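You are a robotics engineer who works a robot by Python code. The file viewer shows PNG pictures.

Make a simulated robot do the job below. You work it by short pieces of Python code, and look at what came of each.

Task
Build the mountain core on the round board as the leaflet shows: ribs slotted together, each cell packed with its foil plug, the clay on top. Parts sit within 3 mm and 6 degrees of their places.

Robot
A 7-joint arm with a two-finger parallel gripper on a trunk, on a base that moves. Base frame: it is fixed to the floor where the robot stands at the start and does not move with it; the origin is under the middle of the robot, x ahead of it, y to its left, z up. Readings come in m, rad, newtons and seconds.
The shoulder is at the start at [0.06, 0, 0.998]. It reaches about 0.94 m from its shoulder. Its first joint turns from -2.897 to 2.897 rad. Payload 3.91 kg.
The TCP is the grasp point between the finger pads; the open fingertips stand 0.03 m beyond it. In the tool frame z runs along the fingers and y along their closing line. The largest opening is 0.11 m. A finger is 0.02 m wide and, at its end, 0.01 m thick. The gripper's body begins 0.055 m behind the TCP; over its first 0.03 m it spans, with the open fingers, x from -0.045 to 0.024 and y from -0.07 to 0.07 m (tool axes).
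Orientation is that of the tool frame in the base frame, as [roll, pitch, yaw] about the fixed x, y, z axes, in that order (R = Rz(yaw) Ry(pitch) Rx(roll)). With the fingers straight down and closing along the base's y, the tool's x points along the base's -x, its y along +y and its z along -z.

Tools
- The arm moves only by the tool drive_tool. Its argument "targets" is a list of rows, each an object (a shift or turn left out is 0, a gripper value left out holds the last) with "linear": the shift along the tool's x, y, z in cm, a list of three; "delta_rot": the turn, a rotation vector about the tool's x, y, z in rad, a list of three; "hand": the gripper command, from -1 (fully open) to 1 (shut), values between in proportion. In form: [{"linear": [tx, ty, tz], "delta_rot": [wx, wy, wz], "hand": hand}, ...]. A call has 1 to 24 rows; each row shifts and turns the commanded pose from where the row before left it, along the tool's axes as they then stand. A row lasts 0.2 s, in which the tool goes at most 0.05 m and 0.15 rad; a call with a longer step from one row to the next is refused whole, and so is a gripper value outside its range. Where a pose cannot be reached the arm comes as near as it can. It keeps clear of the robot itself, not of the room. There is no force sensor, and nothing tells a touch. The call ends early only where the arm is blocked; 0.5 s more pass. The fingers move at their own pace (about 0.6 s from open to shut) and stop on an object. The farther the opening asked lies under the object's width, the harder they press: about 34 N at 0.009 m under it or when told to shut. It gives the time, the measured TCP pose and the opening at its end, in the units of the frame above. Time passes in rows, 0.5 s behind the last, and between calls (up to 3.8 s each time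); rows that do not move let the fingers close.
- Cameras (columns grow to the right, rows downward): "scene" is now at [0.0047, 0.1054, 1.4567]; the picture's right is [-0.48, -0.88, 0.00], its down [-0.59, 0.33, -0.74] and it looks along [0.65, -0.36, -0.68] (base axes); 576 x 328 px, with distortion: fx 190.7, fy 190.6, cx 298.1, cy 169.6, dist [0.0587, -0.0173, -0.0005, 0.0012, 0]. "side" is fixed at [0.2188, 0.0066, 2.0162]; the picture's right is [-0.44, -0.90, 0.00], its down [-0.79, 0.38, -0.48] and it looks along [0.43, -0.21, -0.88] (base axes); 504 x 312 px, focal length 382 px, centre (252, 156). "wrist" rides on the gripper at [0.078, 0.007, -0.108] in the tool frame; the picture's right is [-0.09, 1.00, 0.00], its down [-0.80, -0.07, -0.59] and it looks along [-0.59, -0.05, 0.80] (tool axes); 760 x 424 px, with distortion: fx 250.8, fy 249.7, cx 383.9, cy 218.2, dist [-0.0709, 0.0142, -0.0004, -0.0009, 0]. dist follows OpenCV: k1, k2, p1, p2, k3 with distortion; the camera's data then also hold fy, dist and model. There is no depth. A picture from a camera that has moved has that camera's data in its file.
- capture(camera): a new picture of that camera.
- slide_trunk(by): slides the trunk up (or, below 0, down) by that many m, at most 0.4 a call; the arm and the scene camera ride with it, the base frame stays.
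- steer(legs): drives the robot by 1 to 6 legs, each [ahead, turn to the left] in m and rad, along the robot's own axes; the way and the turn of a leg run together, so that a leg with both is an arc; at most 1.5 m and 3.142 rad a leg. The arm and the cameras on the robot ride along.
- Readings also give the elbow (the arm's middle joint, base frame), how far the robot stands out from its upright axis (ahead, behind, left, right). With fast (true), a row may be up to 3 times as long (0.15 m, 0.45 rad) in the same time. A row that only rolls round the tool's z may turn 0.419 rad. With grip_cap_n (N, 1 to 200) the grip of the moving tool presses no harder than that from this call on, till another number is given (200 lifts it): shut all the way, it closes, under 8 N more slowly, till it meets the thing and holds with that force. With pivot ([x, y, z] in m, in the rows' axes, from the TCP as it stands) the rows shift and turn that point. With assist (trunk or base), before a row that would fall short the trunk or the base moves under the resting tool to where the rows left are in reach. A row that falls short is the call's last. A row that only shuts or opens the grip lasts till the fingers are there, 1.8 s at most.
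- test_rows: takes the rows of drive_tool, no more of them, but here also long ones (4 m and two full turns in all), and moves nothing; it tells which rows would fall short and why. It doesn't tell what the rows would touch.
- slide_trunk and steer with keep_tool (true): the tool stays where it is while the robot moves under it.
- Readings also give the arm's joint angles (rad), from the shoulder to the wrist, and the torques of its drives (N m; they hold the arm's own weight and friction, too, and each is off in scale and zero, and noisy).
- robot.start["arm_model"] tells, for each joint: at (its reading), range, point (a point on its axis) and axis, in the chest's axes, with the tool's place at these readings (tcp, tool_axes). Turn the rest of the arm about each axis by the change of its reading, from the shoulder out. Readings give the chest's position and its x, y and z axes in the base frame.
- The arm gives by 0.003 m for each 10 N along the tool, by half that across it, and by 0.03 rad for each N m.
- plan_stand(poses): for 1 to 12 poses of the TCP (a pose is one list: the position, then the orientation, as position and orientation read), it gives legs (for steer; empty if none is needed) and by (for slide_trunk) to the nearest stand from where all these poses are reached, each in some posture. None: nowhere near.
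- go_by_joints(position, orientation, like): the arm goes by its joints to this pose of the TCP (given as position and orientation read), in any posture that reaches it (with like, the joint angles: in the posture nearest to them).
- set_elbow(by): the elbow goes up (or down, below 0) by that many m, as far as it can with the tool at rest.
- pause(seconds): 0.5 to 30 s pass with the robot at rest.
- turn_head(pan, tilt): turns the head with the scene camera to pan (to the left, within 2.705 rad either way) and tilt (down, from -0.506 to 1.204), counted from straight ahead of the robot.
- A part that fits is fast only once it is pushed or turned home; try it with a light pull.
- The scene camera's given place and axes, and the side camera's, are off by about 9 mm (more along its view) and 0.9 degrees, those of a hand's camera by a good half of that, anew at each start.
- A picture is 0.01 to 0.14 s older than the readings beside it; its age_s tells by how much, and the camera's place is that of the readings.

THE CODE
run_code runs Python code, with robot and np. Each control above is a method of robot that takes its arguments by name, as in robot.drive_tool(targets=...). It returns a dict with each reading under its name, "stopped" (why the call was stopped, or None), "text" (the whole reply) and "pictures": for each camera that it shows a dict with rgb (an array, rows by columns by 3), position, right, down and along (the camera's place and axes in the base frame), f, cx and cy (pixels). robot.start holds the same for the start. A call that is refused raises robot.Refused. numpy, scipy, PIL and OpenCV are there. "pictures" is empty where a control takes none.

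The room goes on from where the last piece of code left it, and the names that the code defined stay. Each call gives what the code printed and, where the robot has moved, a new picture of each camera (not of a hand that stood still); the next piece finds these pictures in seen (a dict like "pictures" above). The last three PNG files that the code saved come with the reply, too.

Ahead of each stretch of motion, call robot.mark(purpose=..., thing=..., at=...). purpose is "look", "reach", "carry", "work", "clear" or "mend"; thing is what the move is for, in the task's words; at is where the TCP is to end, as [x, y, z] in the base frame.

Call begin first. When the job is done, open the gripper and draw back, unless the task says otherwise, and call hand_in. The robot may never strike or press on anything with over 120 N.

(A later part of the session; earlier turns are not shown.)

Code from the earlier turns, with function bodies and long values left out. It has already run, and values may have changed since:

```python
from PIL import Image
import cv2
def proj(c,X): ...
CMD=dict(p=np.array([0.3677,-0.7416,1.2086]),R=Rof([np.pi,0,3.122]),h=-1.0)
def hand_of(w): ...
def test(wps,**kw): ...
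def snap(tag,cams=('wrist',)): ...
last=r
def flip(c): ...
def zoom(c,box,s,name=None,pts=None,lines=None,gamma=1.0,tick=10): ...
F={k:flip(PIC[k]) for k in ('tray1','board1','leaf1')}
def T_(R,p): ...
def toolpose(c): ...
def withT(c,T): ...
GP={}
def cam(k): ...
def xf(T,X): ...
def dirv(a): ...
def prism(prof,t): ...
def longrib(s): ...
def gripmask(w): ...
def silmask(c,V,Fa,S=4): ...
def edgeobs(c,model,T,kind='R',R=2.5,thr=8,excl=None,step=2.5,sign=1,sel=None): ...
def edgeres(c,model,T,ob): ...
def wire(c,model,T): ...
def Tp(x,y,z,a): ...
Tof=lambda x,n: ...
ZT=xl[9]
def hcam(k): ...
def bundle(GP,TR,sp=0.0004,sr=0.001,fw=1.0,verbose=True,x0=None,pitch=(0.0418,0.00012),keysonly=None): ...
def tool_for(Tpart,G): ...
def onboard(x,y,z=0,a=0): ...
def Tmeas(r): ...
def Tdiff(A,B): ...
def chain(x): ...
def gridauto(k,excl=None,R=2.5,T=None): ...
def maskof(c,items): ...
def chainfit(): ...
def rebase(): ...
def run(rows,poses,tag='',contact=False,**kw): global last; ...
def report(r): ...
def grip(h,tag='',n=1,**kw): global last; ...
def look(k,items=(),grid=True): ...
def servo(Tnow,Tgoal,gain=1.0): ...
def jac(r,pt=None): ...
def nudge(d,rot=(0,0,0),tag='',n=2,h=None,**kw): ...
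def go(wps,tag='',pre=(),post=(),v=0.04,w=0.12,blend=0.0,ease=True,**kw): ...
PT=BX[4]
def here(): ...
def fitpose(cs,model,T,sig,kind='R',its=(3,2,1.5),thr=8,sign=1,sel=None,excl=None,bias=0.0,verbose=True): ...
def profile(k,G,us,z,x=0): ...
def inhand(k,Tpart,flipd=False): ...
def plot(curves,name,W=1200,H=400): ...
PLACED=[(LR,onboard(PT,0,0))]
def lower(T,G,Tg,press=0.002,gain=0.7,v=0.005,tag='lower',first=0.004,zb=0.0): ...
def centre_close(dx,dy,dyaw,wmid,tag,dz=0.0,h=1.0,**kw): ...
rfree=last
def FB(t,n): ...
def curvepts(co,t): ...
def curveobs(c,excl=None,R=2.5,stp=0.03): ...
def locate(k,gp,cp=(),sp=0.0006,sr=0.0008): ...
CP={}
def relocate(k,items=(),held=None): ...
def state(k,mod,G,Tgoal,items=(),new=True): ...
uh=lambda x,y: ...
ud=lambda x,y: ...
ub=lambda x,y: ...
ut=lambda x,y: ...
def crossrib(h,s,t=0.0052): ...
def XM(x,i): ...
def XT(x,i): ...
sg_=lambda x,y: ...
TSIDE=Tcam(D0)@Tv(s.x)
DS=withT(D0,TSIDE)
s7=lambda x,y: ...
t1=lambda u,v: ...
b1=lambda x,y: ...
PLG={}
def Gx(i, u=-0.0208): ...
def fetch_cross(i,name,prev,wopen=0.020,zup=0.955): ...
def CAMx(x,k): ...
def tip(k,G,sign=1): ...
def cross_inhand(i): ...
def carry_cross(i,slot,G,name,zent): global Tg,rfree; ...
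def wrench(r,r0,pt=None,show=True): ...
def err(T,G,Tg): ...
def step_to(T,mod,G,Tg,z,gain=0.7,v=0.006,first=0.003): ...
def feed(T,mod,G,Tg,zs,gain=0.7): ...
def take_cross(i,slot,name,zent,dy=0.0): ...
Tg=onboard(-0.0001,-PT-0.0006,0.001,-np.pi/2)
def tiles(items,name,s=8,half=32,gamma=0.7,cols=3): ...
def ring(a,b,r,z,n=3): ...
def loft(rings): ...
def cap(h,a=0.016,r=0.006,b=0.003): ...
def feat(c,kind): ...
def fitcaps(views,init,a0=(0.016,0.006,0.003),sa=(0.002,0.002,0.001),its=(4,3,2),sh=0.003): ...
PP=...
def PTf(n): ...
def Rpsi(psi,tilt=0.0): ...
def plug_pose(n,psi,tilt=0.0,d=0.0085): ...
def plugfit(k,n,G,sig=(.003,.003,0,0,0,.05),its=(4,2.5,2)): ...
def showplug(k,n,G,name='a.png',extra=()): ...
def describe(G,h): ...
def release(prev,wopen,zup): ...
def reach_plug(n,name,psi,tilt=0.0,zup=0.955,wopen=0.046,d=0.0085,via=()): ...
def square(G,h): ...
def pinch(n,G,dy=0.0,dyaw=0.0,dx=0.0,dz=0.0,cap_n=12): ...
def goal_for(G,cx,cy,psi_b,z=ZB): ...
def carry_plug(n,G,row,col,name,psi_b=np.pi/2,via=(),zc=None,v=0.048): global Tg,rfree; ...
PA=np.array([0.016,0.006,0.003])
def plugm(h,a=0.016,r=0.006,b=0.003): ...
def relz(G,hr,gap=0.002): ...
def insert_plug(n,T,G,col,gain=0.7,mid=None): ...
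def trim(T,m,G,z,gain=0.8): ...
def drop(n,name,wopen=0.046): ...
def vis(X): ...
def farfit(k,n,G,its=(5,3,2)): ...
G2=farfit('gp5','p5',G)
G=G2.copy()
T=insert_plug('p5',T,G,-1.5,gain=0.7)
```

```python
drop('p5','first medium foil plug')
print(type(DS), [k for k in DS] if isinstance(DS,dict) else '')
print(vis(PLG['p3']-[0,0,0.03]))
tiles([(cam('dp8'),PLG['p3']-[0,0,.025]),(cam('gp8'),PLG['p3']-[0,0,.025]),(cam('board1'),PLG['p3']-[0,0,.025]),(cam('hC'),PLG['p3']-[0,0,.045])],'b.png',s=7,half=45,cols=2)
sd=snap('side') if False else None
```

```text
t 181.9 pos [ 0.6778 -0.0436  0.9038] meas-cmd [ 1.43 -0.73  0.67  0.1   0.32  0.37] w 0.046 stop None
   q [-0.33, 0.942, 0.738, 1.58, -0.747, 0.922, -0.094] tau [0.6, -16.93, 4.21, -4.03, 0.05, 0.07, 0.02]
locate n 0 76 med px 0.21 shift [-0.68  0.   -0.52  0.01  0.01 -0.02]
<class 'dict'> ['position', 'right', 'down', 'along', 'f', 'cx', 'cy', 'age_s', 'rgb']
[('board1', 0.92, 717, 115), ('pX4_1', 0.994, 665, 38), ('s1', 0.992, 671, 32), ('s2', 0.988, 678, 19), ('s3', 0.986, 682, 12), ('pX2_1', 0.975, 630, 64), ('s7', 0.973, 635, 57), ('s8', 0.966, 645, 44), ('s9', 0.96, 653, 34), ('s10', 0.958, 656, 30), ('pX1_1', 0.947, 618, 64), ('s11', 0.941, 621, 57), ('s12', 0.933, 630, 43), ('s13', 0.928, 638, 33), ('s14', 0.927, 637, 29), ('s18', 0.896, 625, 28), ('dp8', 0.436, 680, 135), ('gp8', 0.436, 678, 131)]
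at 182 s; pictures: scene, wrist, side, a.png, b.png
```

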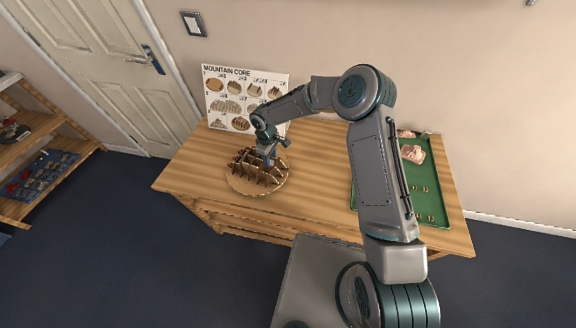

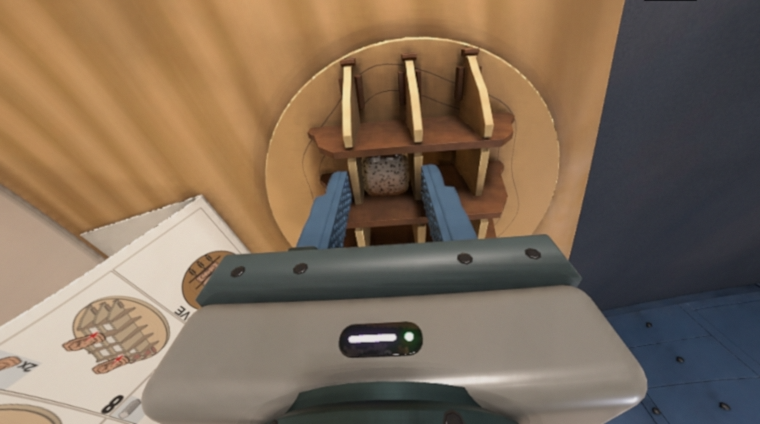

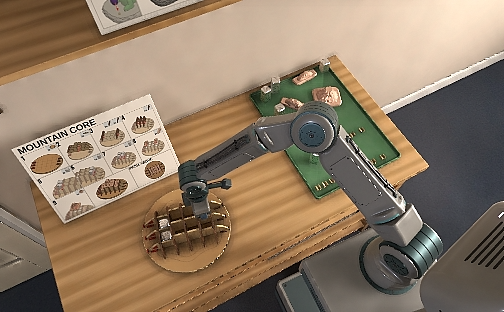

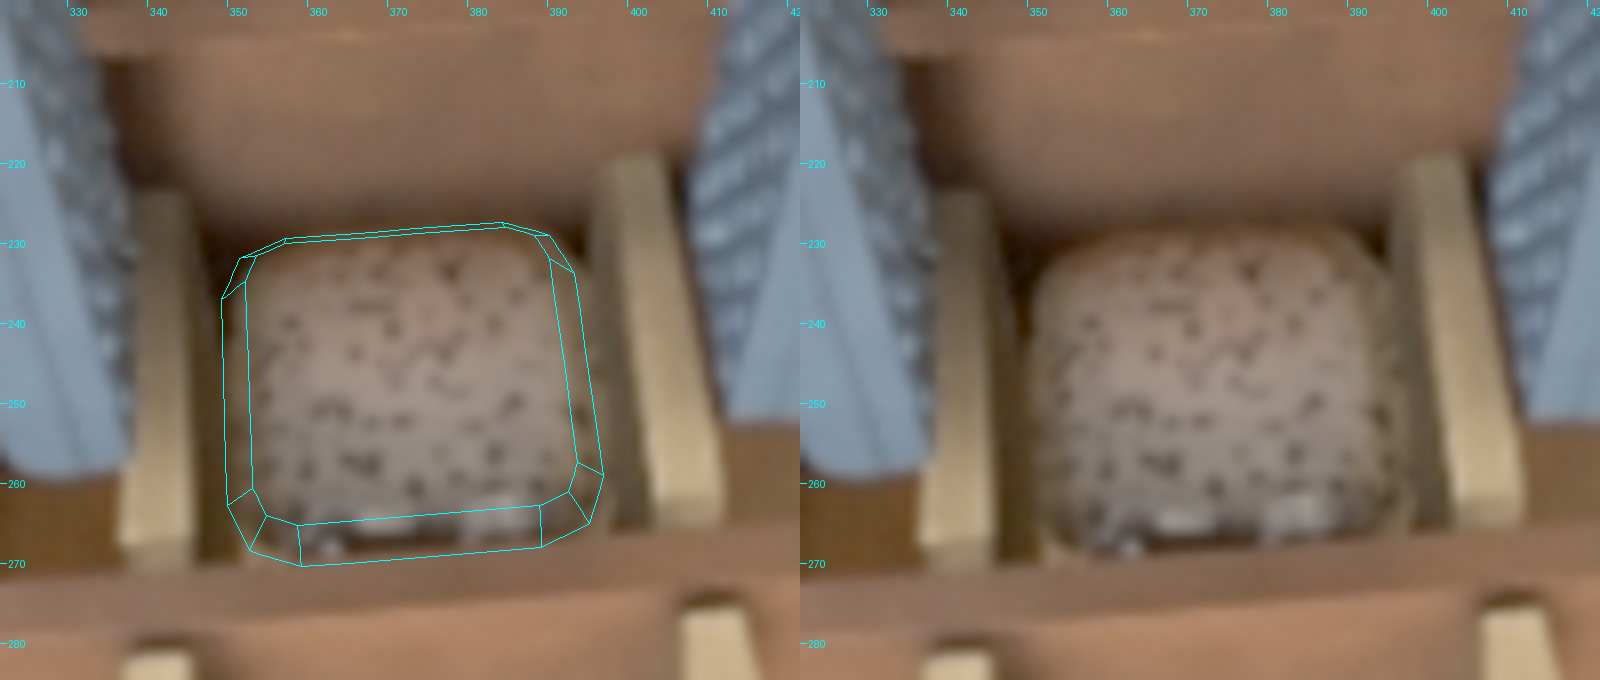

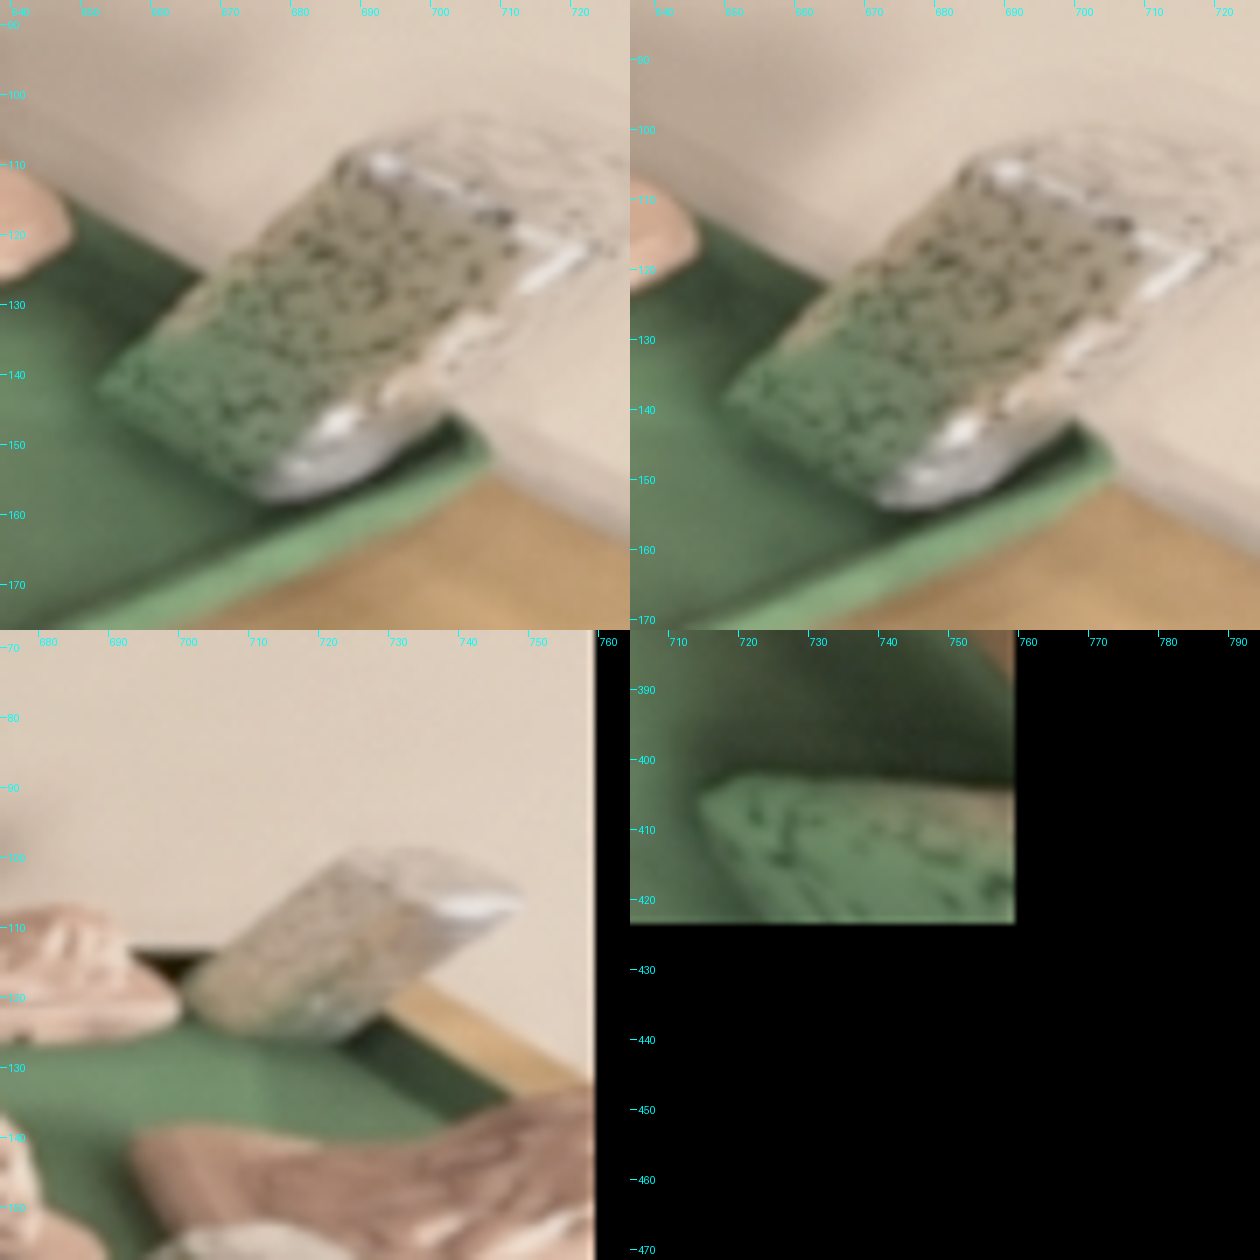

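```python
def hull(c,m,T):
    p=proj(c,xf(T,m[0])).astype(np.float32);h=cv2.convexHull(p)[:,0];return [np.r_[h,h[:1]]]
SD=withT(DS,TSIDE) if 'TSIDE' in globals() else DS
print(np.round(SD['position'],4),np.round(DS['position'],4))
def ov3(x,name='a.png'):
    m=plugm(x[3],*PA);Tt=Tp(x[0],x[1],ZT,x[2]);X=xf(Tt,[0,0,x[3]/2]);ims=[]
    for c,hf,s in[(cam('dp8'),48,7),(cam('board1'),32,10),(cam('hC'),48,7),(SD,16,21)]:
        u,v=proj(c,X)[0];u=min(u,c['rgb'].shape[1]-hf);v=min(v,c['rgb'].shape[0]-hf)
        ims.append(zoom(c,(u-hf,v-hf,u+hf,v+hf),s,lines=wire(c,m,Tt),gamma=0.7))
    im=Image.new('RGB',(1344,1344))
    for i,a in enumerate(ims): im.paste(a,(672*(i%2),672*(i//2)))
    im.save(name)
ov3([1.0497,-0.7243,np.radians(0),0.0491]);ov3([1.0497,-0.7243,np.radians(-20),0.0491],'b.png')
```

```text
[0.2223 0.0016 2.0161] [0.2223 0.0016 2.0161]
at 182 s; pictures: a.png, b.png
```

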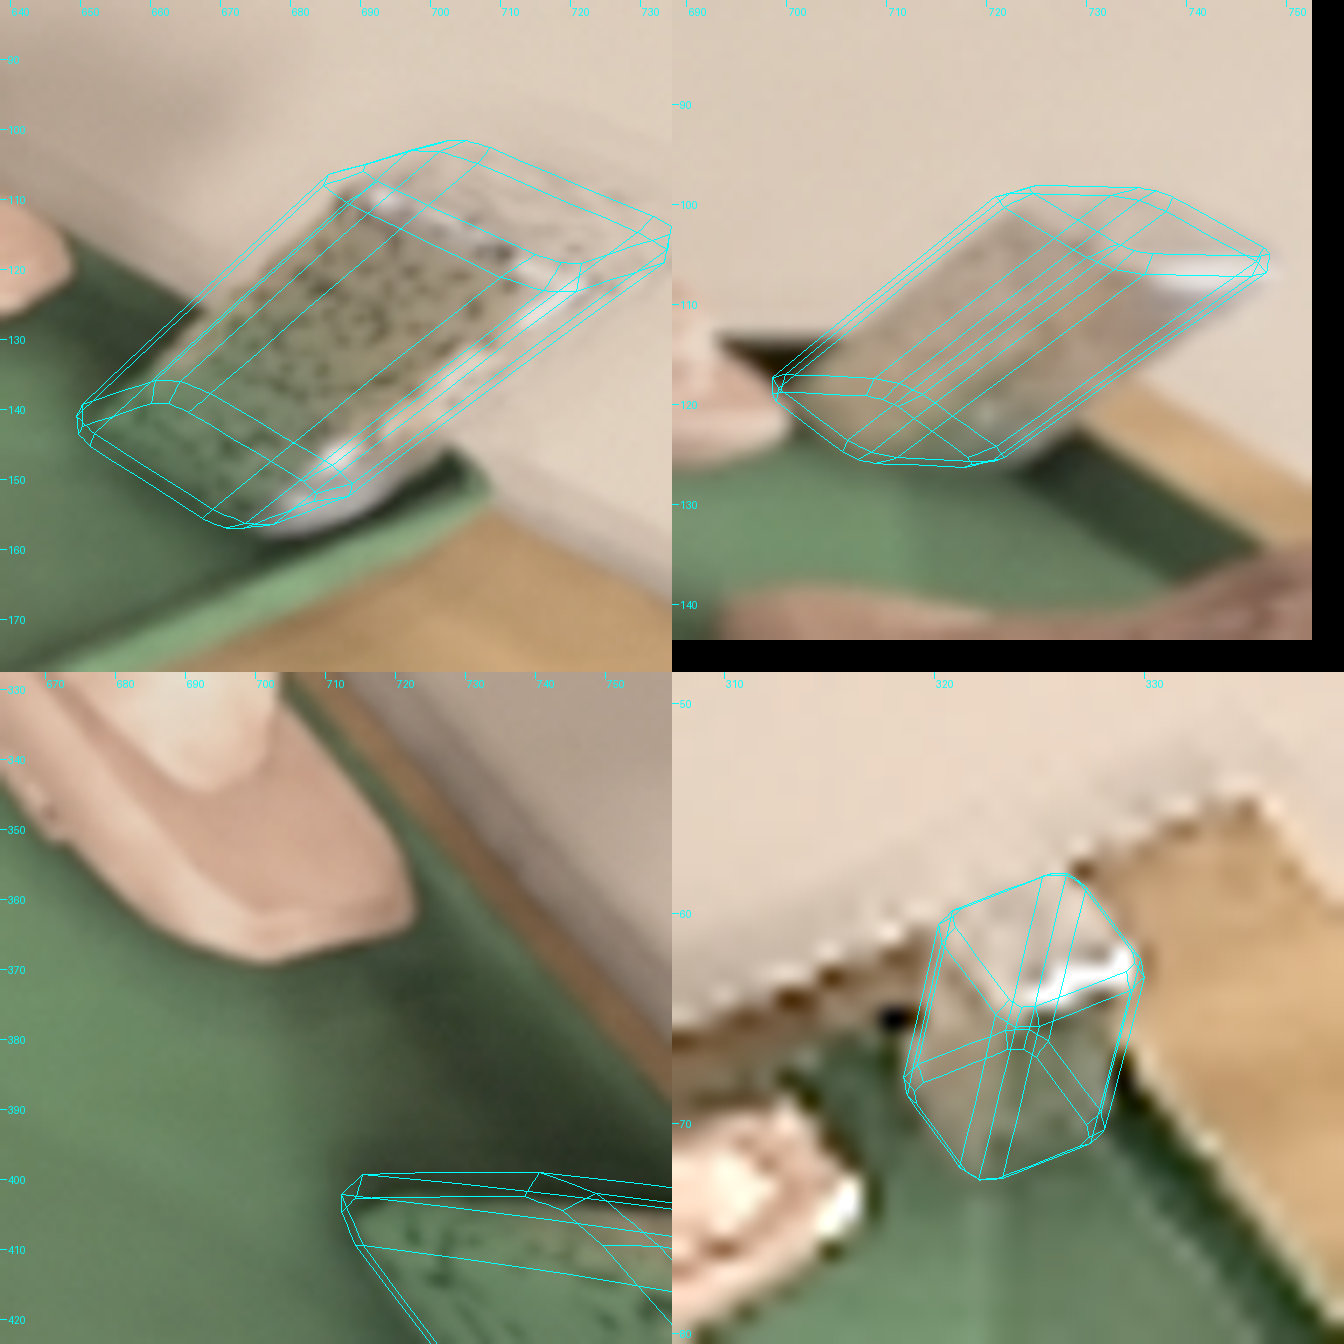

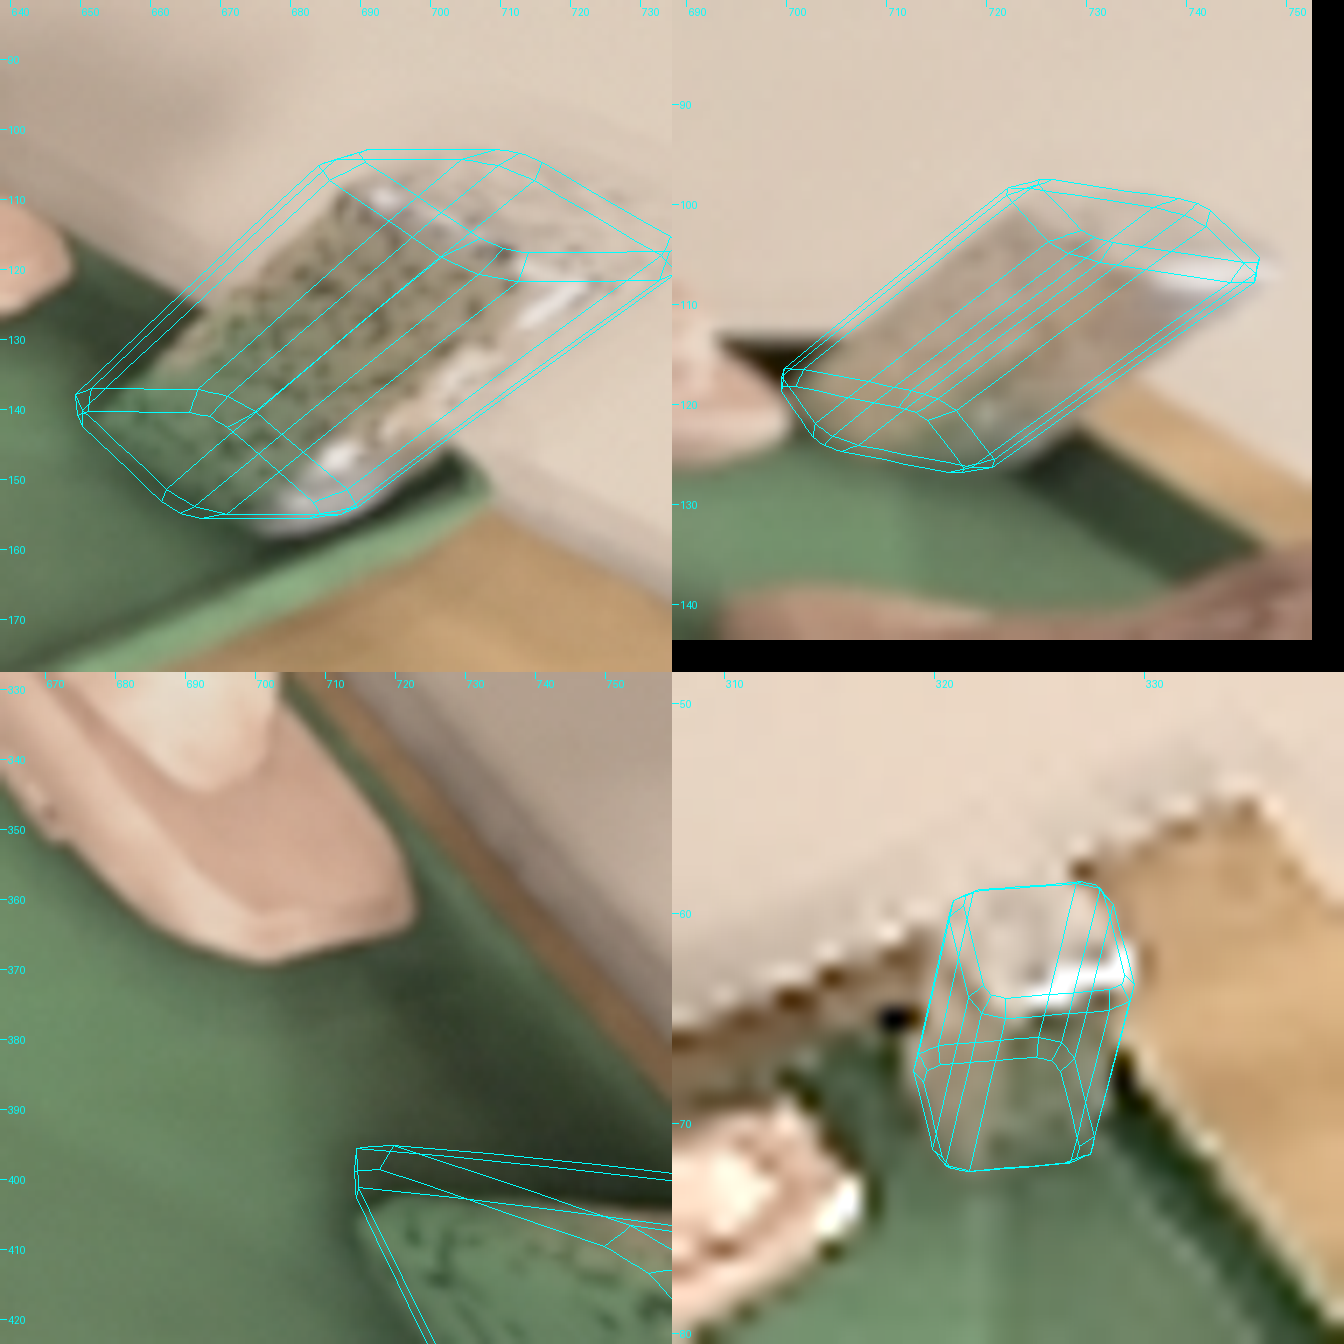

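```python
PP['p3']=np.array([1.0497,-0.7258,np.radians(2),0.0491])
for tl in(30,34):
    pg,Rg=plug_pose('p3',np.radians(2),np.radians(tl),0.0075);pg=pg+[0.003,0,0];p0=here()
    test([([p0[0],p0[1],0.955],None,None),([pg[0]-0.02,pg[1],0.955],Rg,None),(pg,Rg,None)],v=0.12,w=0.4)
    Gx=np.linalg.inv(T_(Rg,pg))@PTf('p3');Tx=goal_for(Gx,-0.5*PT,-1.5*PT,np.pi/2);p,R=tool_for(Tx,Gx)
    test([([p0[0],p0[1],0.955],None,None),([pg[0]-0.02,pg[1],0.955],Rg,None),(pg,Rg,None),(pg+[0,0,0.1],Rg,None),(p+[0,0,0.1],R,None),(p+[0,0,0.02],R,None)],v=0.12,w=0.4)
print(robot.start['arm_model'])
print(last.keys(), last['elbow'])
```

```text
9 every row is in reach
17 every row is in reach
9 every row is in reach
17 every row is in reach
{'at': [0.41958, -0.26878, -0.67789, 2.05984, -0.17383, 1.29713, -1.03219], 'range': [[-2.86234, 2.86234], [-1.46608, 2.05949], [-2.56563, 2.56563], [0.03491, 2.56563], [-2.86234, 2.86234], [-2.00713, 2.00713], [-3.00197, 3.00197]], 'point': [[0.06, 0.0, -0.1599], [0.06, 0.0, 0.0001], [0.0324, 0.0123, 0.11], [-0.0159, 0.0079, 0.3742], [0.039, -0.0967, 0.3798], [0.1565, -0.2934, 0.3155], [0.1565, -0.2934, 0.2455]], 'axis': [[0.0, 0.0, -1.0], [0.4073, 0.9133, 0.0], [-0.2425, 0.1082, 0.9641], [0.8695, 0.465, 0.1665], [0.4938, -0.8265, -0.2703], [0.8585, 0.5128, 0.0001], [0.0, 0.0001, -1.0]], 'slides': [False, False, False, False, False, False, False], 'tcp': [0.1565, -0.2934, 0.1105], 'tool_axes': [[-1.0, 0.0001, 0.0], [0.0001, 1.0, 0.0001], [0.0, 0.0001, -1.0]]}
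dict_keys(['stopped', 'text', 'clock', 'position', 'orientation', 'width', 'joint angles', 'joint torques', 'elbow', "joints allow a turn about the tool's z of", 'trunk travel left (down, up)', 'robot x, y, heading', 'stands out', 'chest position', 'chest axes', 'head pan, tilt', 'pictures']) [0.5792, -0.3263, 1.2988]
at 182 s; pictures: scene, wrist, side
```

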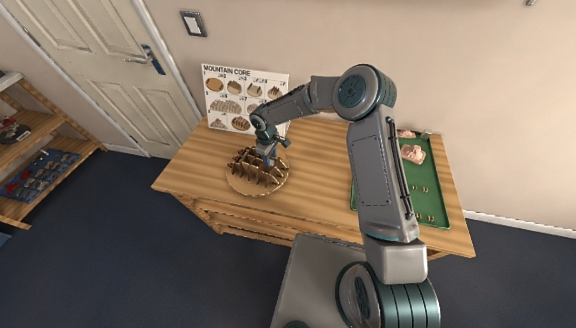

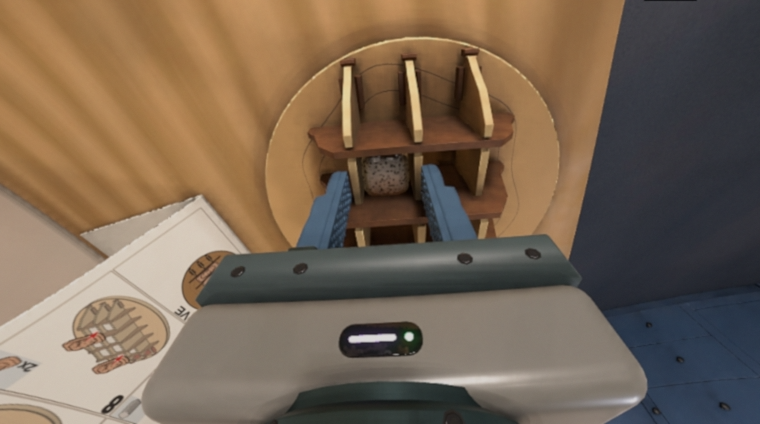

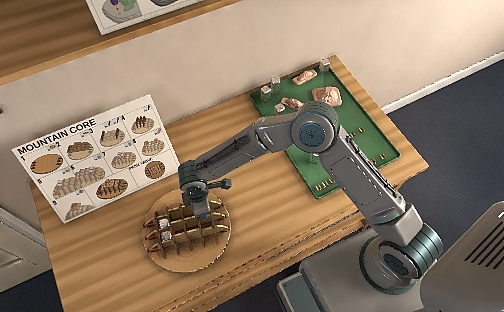

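```python
def hover_plug(n,name,psi,tilt,zup=0.955,wopen=0.052,d=0.0075,fwd=0.003,via=(),hv=0.025):
    p0=here();pg,Rg=plug_pose(n,psi,tilt,d);u=np.array([np.cos(psi),np.sin(psi),0]);pg=pg+fwd*u
    robot.mark(purpose='reach',thing=name,at=[float(a) for a in pg])
    zt=max(zup,pg[2]+0.05);q=pg-0.03*u
    go([([p0[0],p0[1],zup],None,None)]+list(via)+[([q[0],q[1],zt],Rg,hand_of(wopen)),(pg+[0,0,hv],Rg,None)],'to '+n,v=[0.035]+[0.048]*len(via)+[0.048,0.03],w=0.14,blend=0.5)
    k='h'+n;F[k]=flip(snap(k));G=np.linalg.inv(toolpose(F[k]))@PTf(n);describe(G,PP[n][3])
    u,v=proj(hcam(k),xf(G,[0,0,PP[n][3]/2]))[0]
    zoom(F[k],(u-70,v-65,u+70,v+65),8,'a.png',lines=wire(hcam(k),plugm(PP[n][3],*PA),G),gamma=0.7);zoom(F[k],(u-70,v-65,u+70,v+65),8,'b.png',gamma=0.7);return G
G=hover_plug('p3','second medium foil plug',np.radians(2),np.radians(32))
```

```text
to p3 rows 21
t 186.6 pos [ 1.0387 -0.7233  0.8992] meas-cmd [ 1.48  2.52  1.61  0.07 -0.03  0.18] w 0.0523 stop None
   q [0.59, 1.333, 0.653, 0.705, -0.492, 0.703, -0.325] tau [0.86, -22.11, 3.13, -4.89, 0.11, -0.62, 0.07]
plug top in tool mm [14.5 -2.5 44.2] face angle -0.2
at 187 s; pictures: scene, wrist, side, a.png, b.png
```

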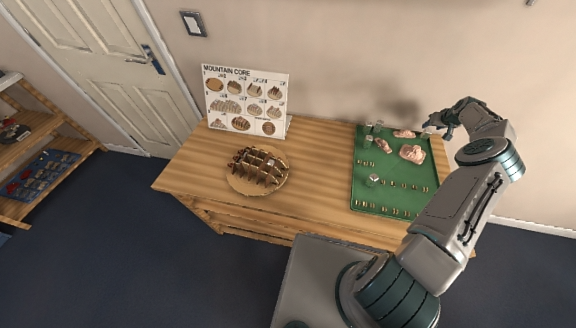

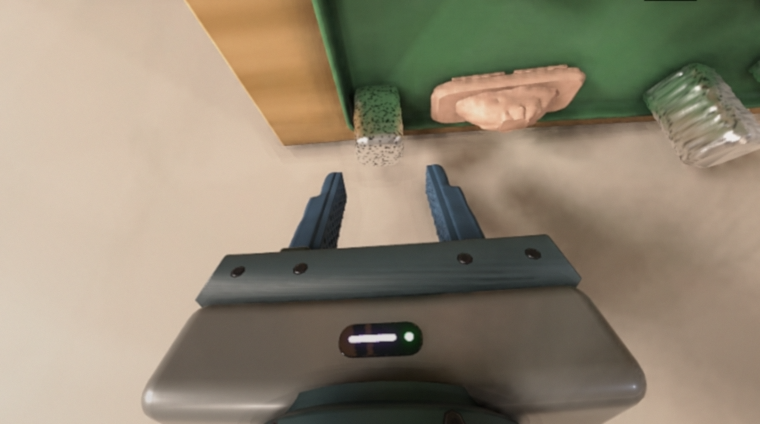

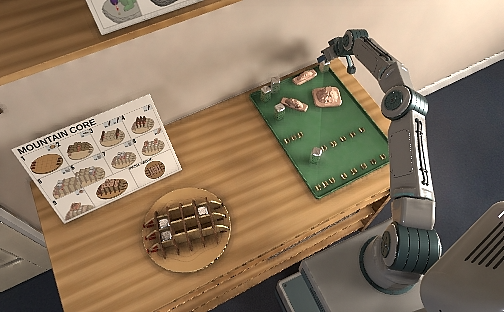

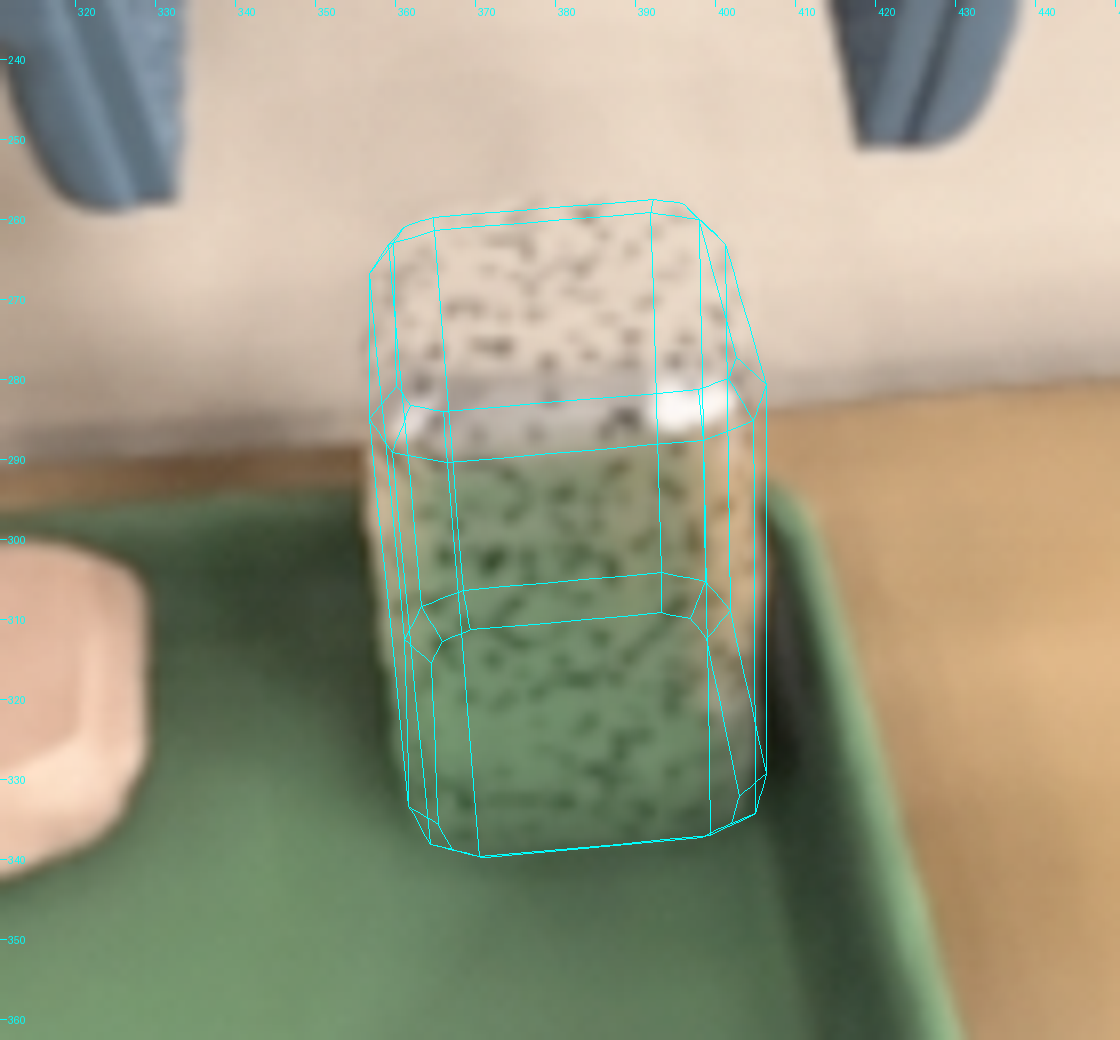

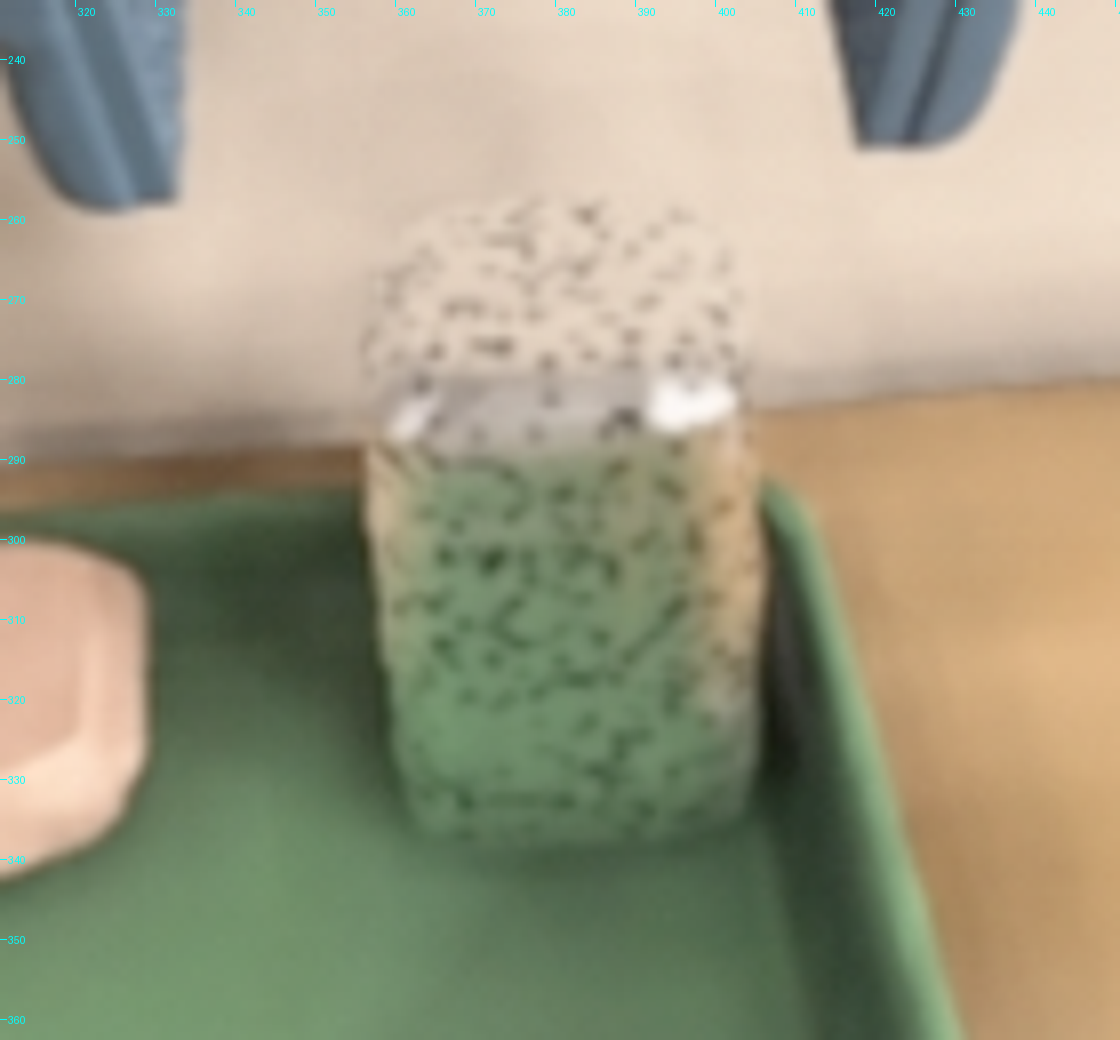

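```python
PP['p3'][:2]=[1.0505,-0.7252]
def down_plug(n,psi,tilt,d=0.0075,fwd=0.003,wopen=0.044,comp=0.5):
    pg,Rg=plug_pose(n,psi,tilt,d);pg=pg+fwd*np.array([np.cos(psi),np.sin(psi),0]);rebase()
    e=toolpose(F['h'+n])[:3,3]-CMD['p'];print('lag mm',np.round(e*1e3,1));pg=pg-comp*e
    go([(pg,Rg,hand_of(wopen))],'down',v=0.012)
    k='d'+n;F[k]=flip(snap(k));G=np.linalg.inv(toolpose(F[k]))@PTf(n);describe(G,PP[n][3]);tipsin(G,n);showplug(k,n,G);return G
def tipsin(G,n): print('tip corners from plug top centre (mm)',np.round((xf(np.linalg.inv(G),[[0.01,0,0.03],[-0.01,0,0.03]])-[0,0,PP[n][3]])*1e3,1).tolist())
G=down_plug('p3',np.radians(2),np.radians(32))
```

```text
lag mm [1.5 2.3 2.1]
down rows 4
t 188.1 pos [ 1.0391 -0.7274  0.8728] meas-cmd [ 1.77 -0.49  0.65  0.08  0.05  0.04] w 0.0438 stop None
   q [0.583, 1.384, 0.648, 0.672, -0.49, 0.684, -0.344] tau [0.32, -21.77, 3.11, -5.03, 0.18, -0.49, 0.06]
plug top in tool mm [-0.7  1.3 21. ] face angle -0.0
tip corners from plug top centre (mm) [[-4.3, -1.3, -13.4], [12.6, -1.3, -2.8]]
at 188 s; pictures: scene, wrist, side, a.png
```

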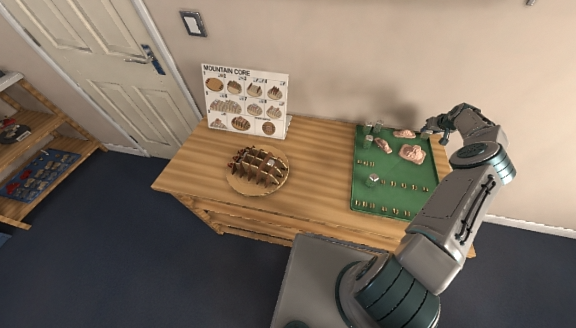

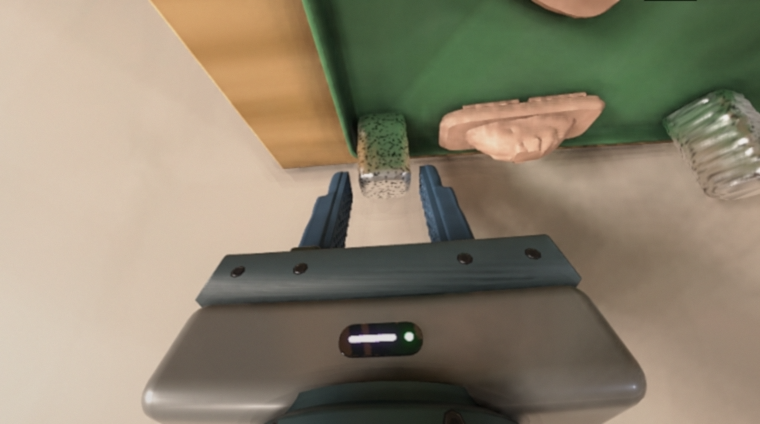

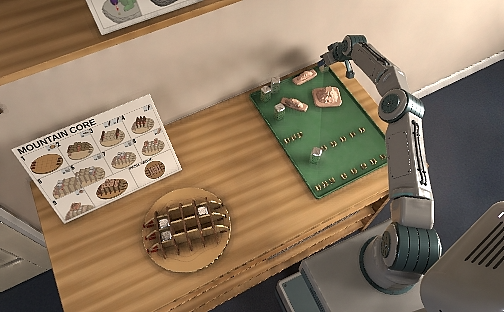

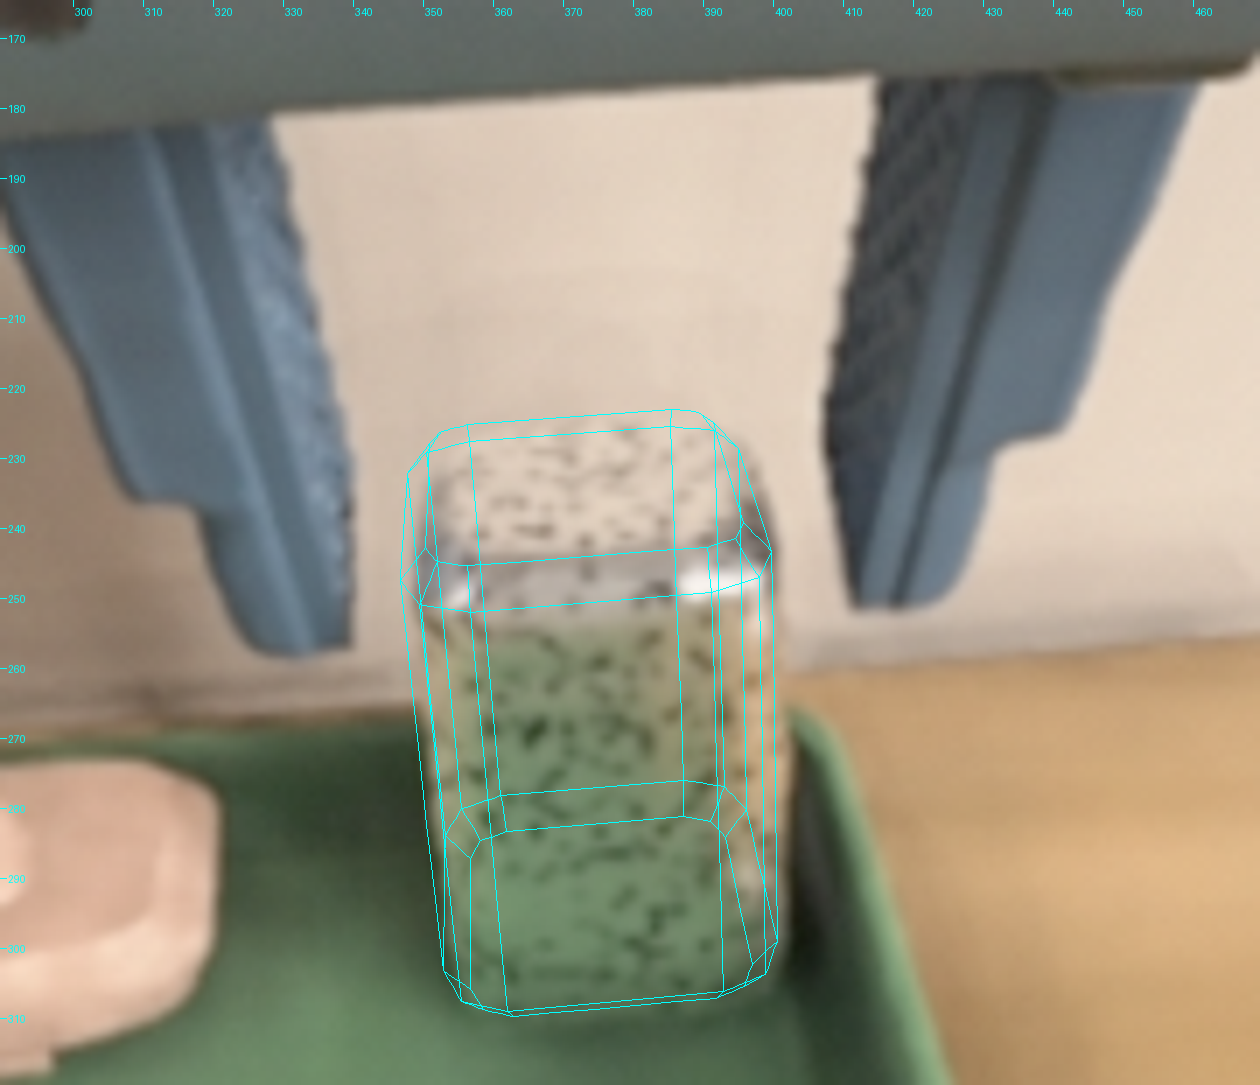

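```python
G[:3,3]+=[0.0010,-0.0008,0.0003]
G=pinch('p3',G)
tipsin(G,'p3');describe(G,PP['p3'][3])
```

```text
t 189.4 pos [ 1.0395 -0.7277  0.8726] meas-cmd [ 2.19 -0.81  0.76  0.05  0.06  0.05] w 0.0322 stop None
   q [0.581, 1.386, 0.648, 0.665, -0.49, 0.688, -0.346] tau [-0.08, -21.25, 2.99, -5.09, 0.19, -0.46, 0.06]
fit n [10] med 1.08 d mm [0.66 1.11 0.  ] deg [0. 0. 0.] sd [0.61 1.55 0.  ] [0. 0. 0.]
plug top in tool mm [ 0.   1.1 21.5] face angle 0.0
tip corners from plug top centre (mm) [[-3.3, 0.0, -12.5], [13.7, 0.0, -1.9]]
plug top in tool mm [ 0.6  0.  21.1] face angle 0.0
at 189 s; pictures: scene, wrist, side, a.png
```

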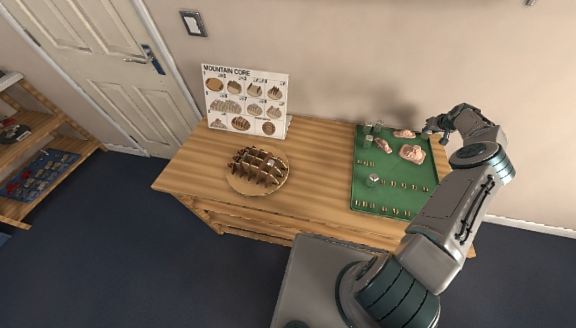

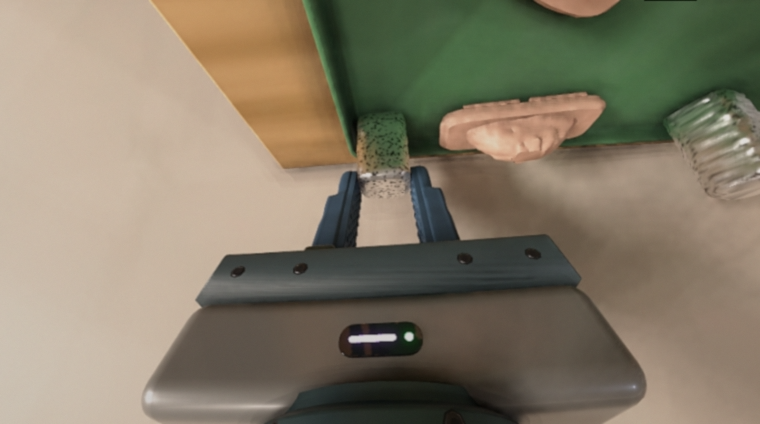

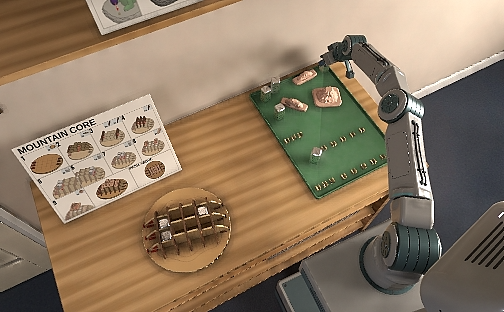

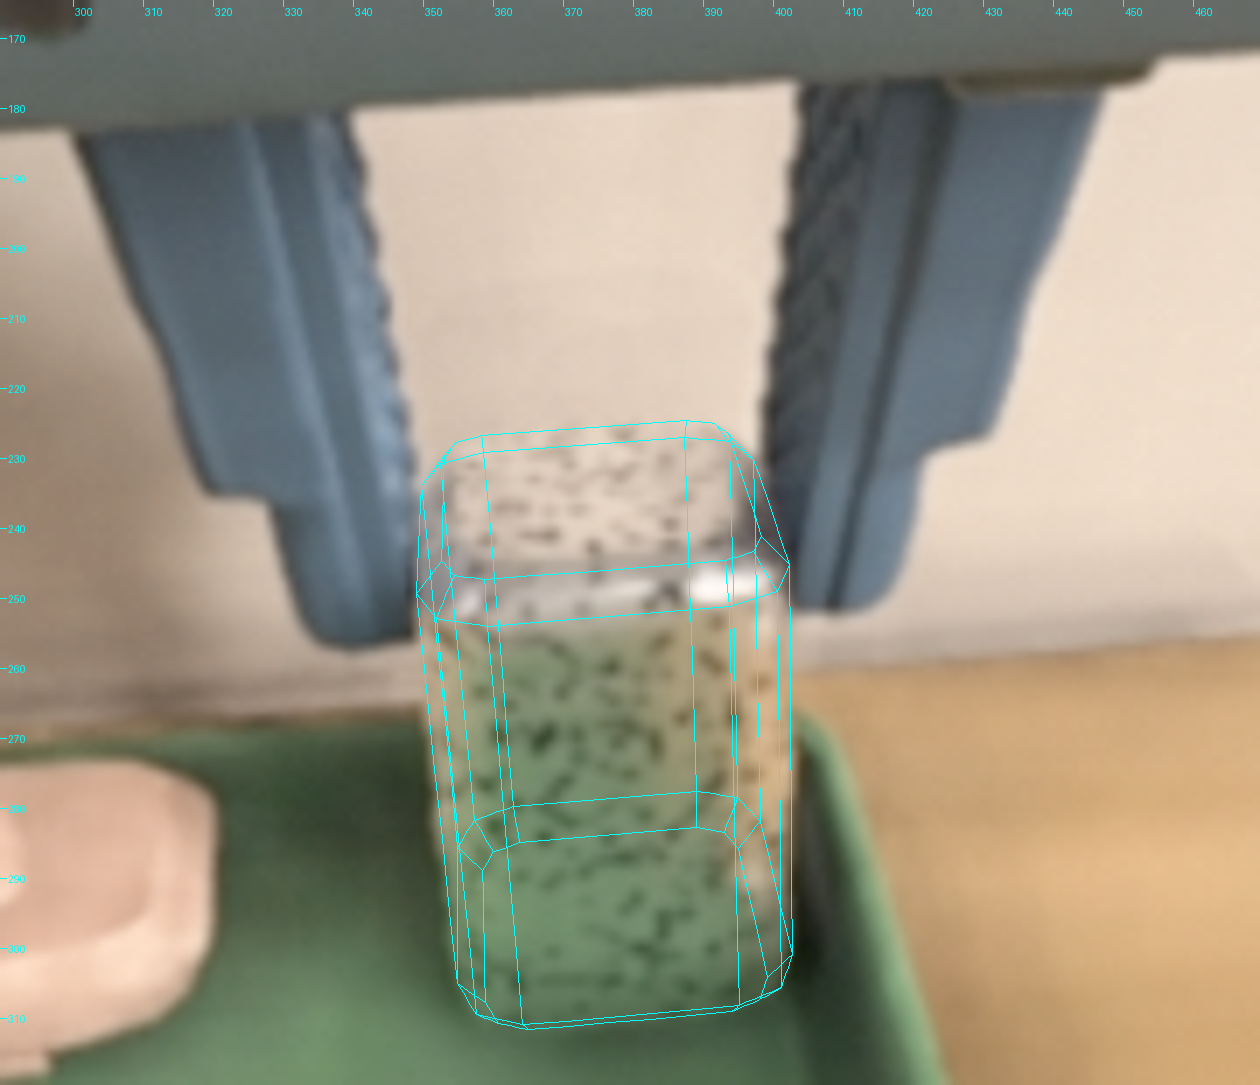

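```python
def carry_plug2(n,G,row,col,name,psi_b=np.pi/2,via=(),back=(0,0),lift=0.04,v=0.048,over=0.080,zclear=0.096):
    global Tg,rfree
    Tg=goal_for(G,row*PT-0.0001,col*PT-0.0002,psi_b);pg,Rg=tool_for(Tg,G);p0=here();zc=pg[2]+zclear
    robot.mark(purpose='carry',thing=name,at=[float(a) for a in pg+[0,0,0.02]])
    go([(p0+[0,0,lift],None,None),([p0[0]+back[0],p0[1]+back[1],zc],None,None)]+list(via)+[([pg[0],pg[1],zc],Rg,None),(pg+[0,0,over],Rg,None)],'carry',v=[0.03,0.04]+[v]*len(via)+[v,0.015],w=0.14,blend=0.5)
    k='p'+n;m=plugm(PP[n][3],*PA);T=state(k,m,G,Tg,PLACED);rfree=last
    showplug(k,n,G,'a.png');zoom(hcam(k),(200,165,560,424),4,'b.png',lines=sum([wire(cam(k),*p) for p in PLACED],[]),pts=[p for *_,p in GP[k]+CP[k]]);return T
T=carry_plug2('p3',G,-0.5,-1.5,'second medium foil plug',back=(-0.03,0.02))
```

```text
carry rows 22
t 194.3 pos [ 0.6334 -0.0448  0.9633] meas-cmd [ 0.19  0.32 -0.27  0.08  0.11  0.13] w 0.0322 stop None
   q [-0.084, 0.695, 0.833, 2.03, -0.661, 0.199, -0.126] tau [0.61, -12.42, 3.99, -3.91, 0.12, -0.48, -0.01]
locate n 0 110 med px 0.2 shift [ 0.45  0.29  0.17  0.01 -0.01 -0.  ]
part - goal (mm, deg; board axes) [ 0.92  0.65 80.36  0.1   0.1   0.1 ]
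at 194 s; pictures: scene, wrist, side, a.png, b.png
```

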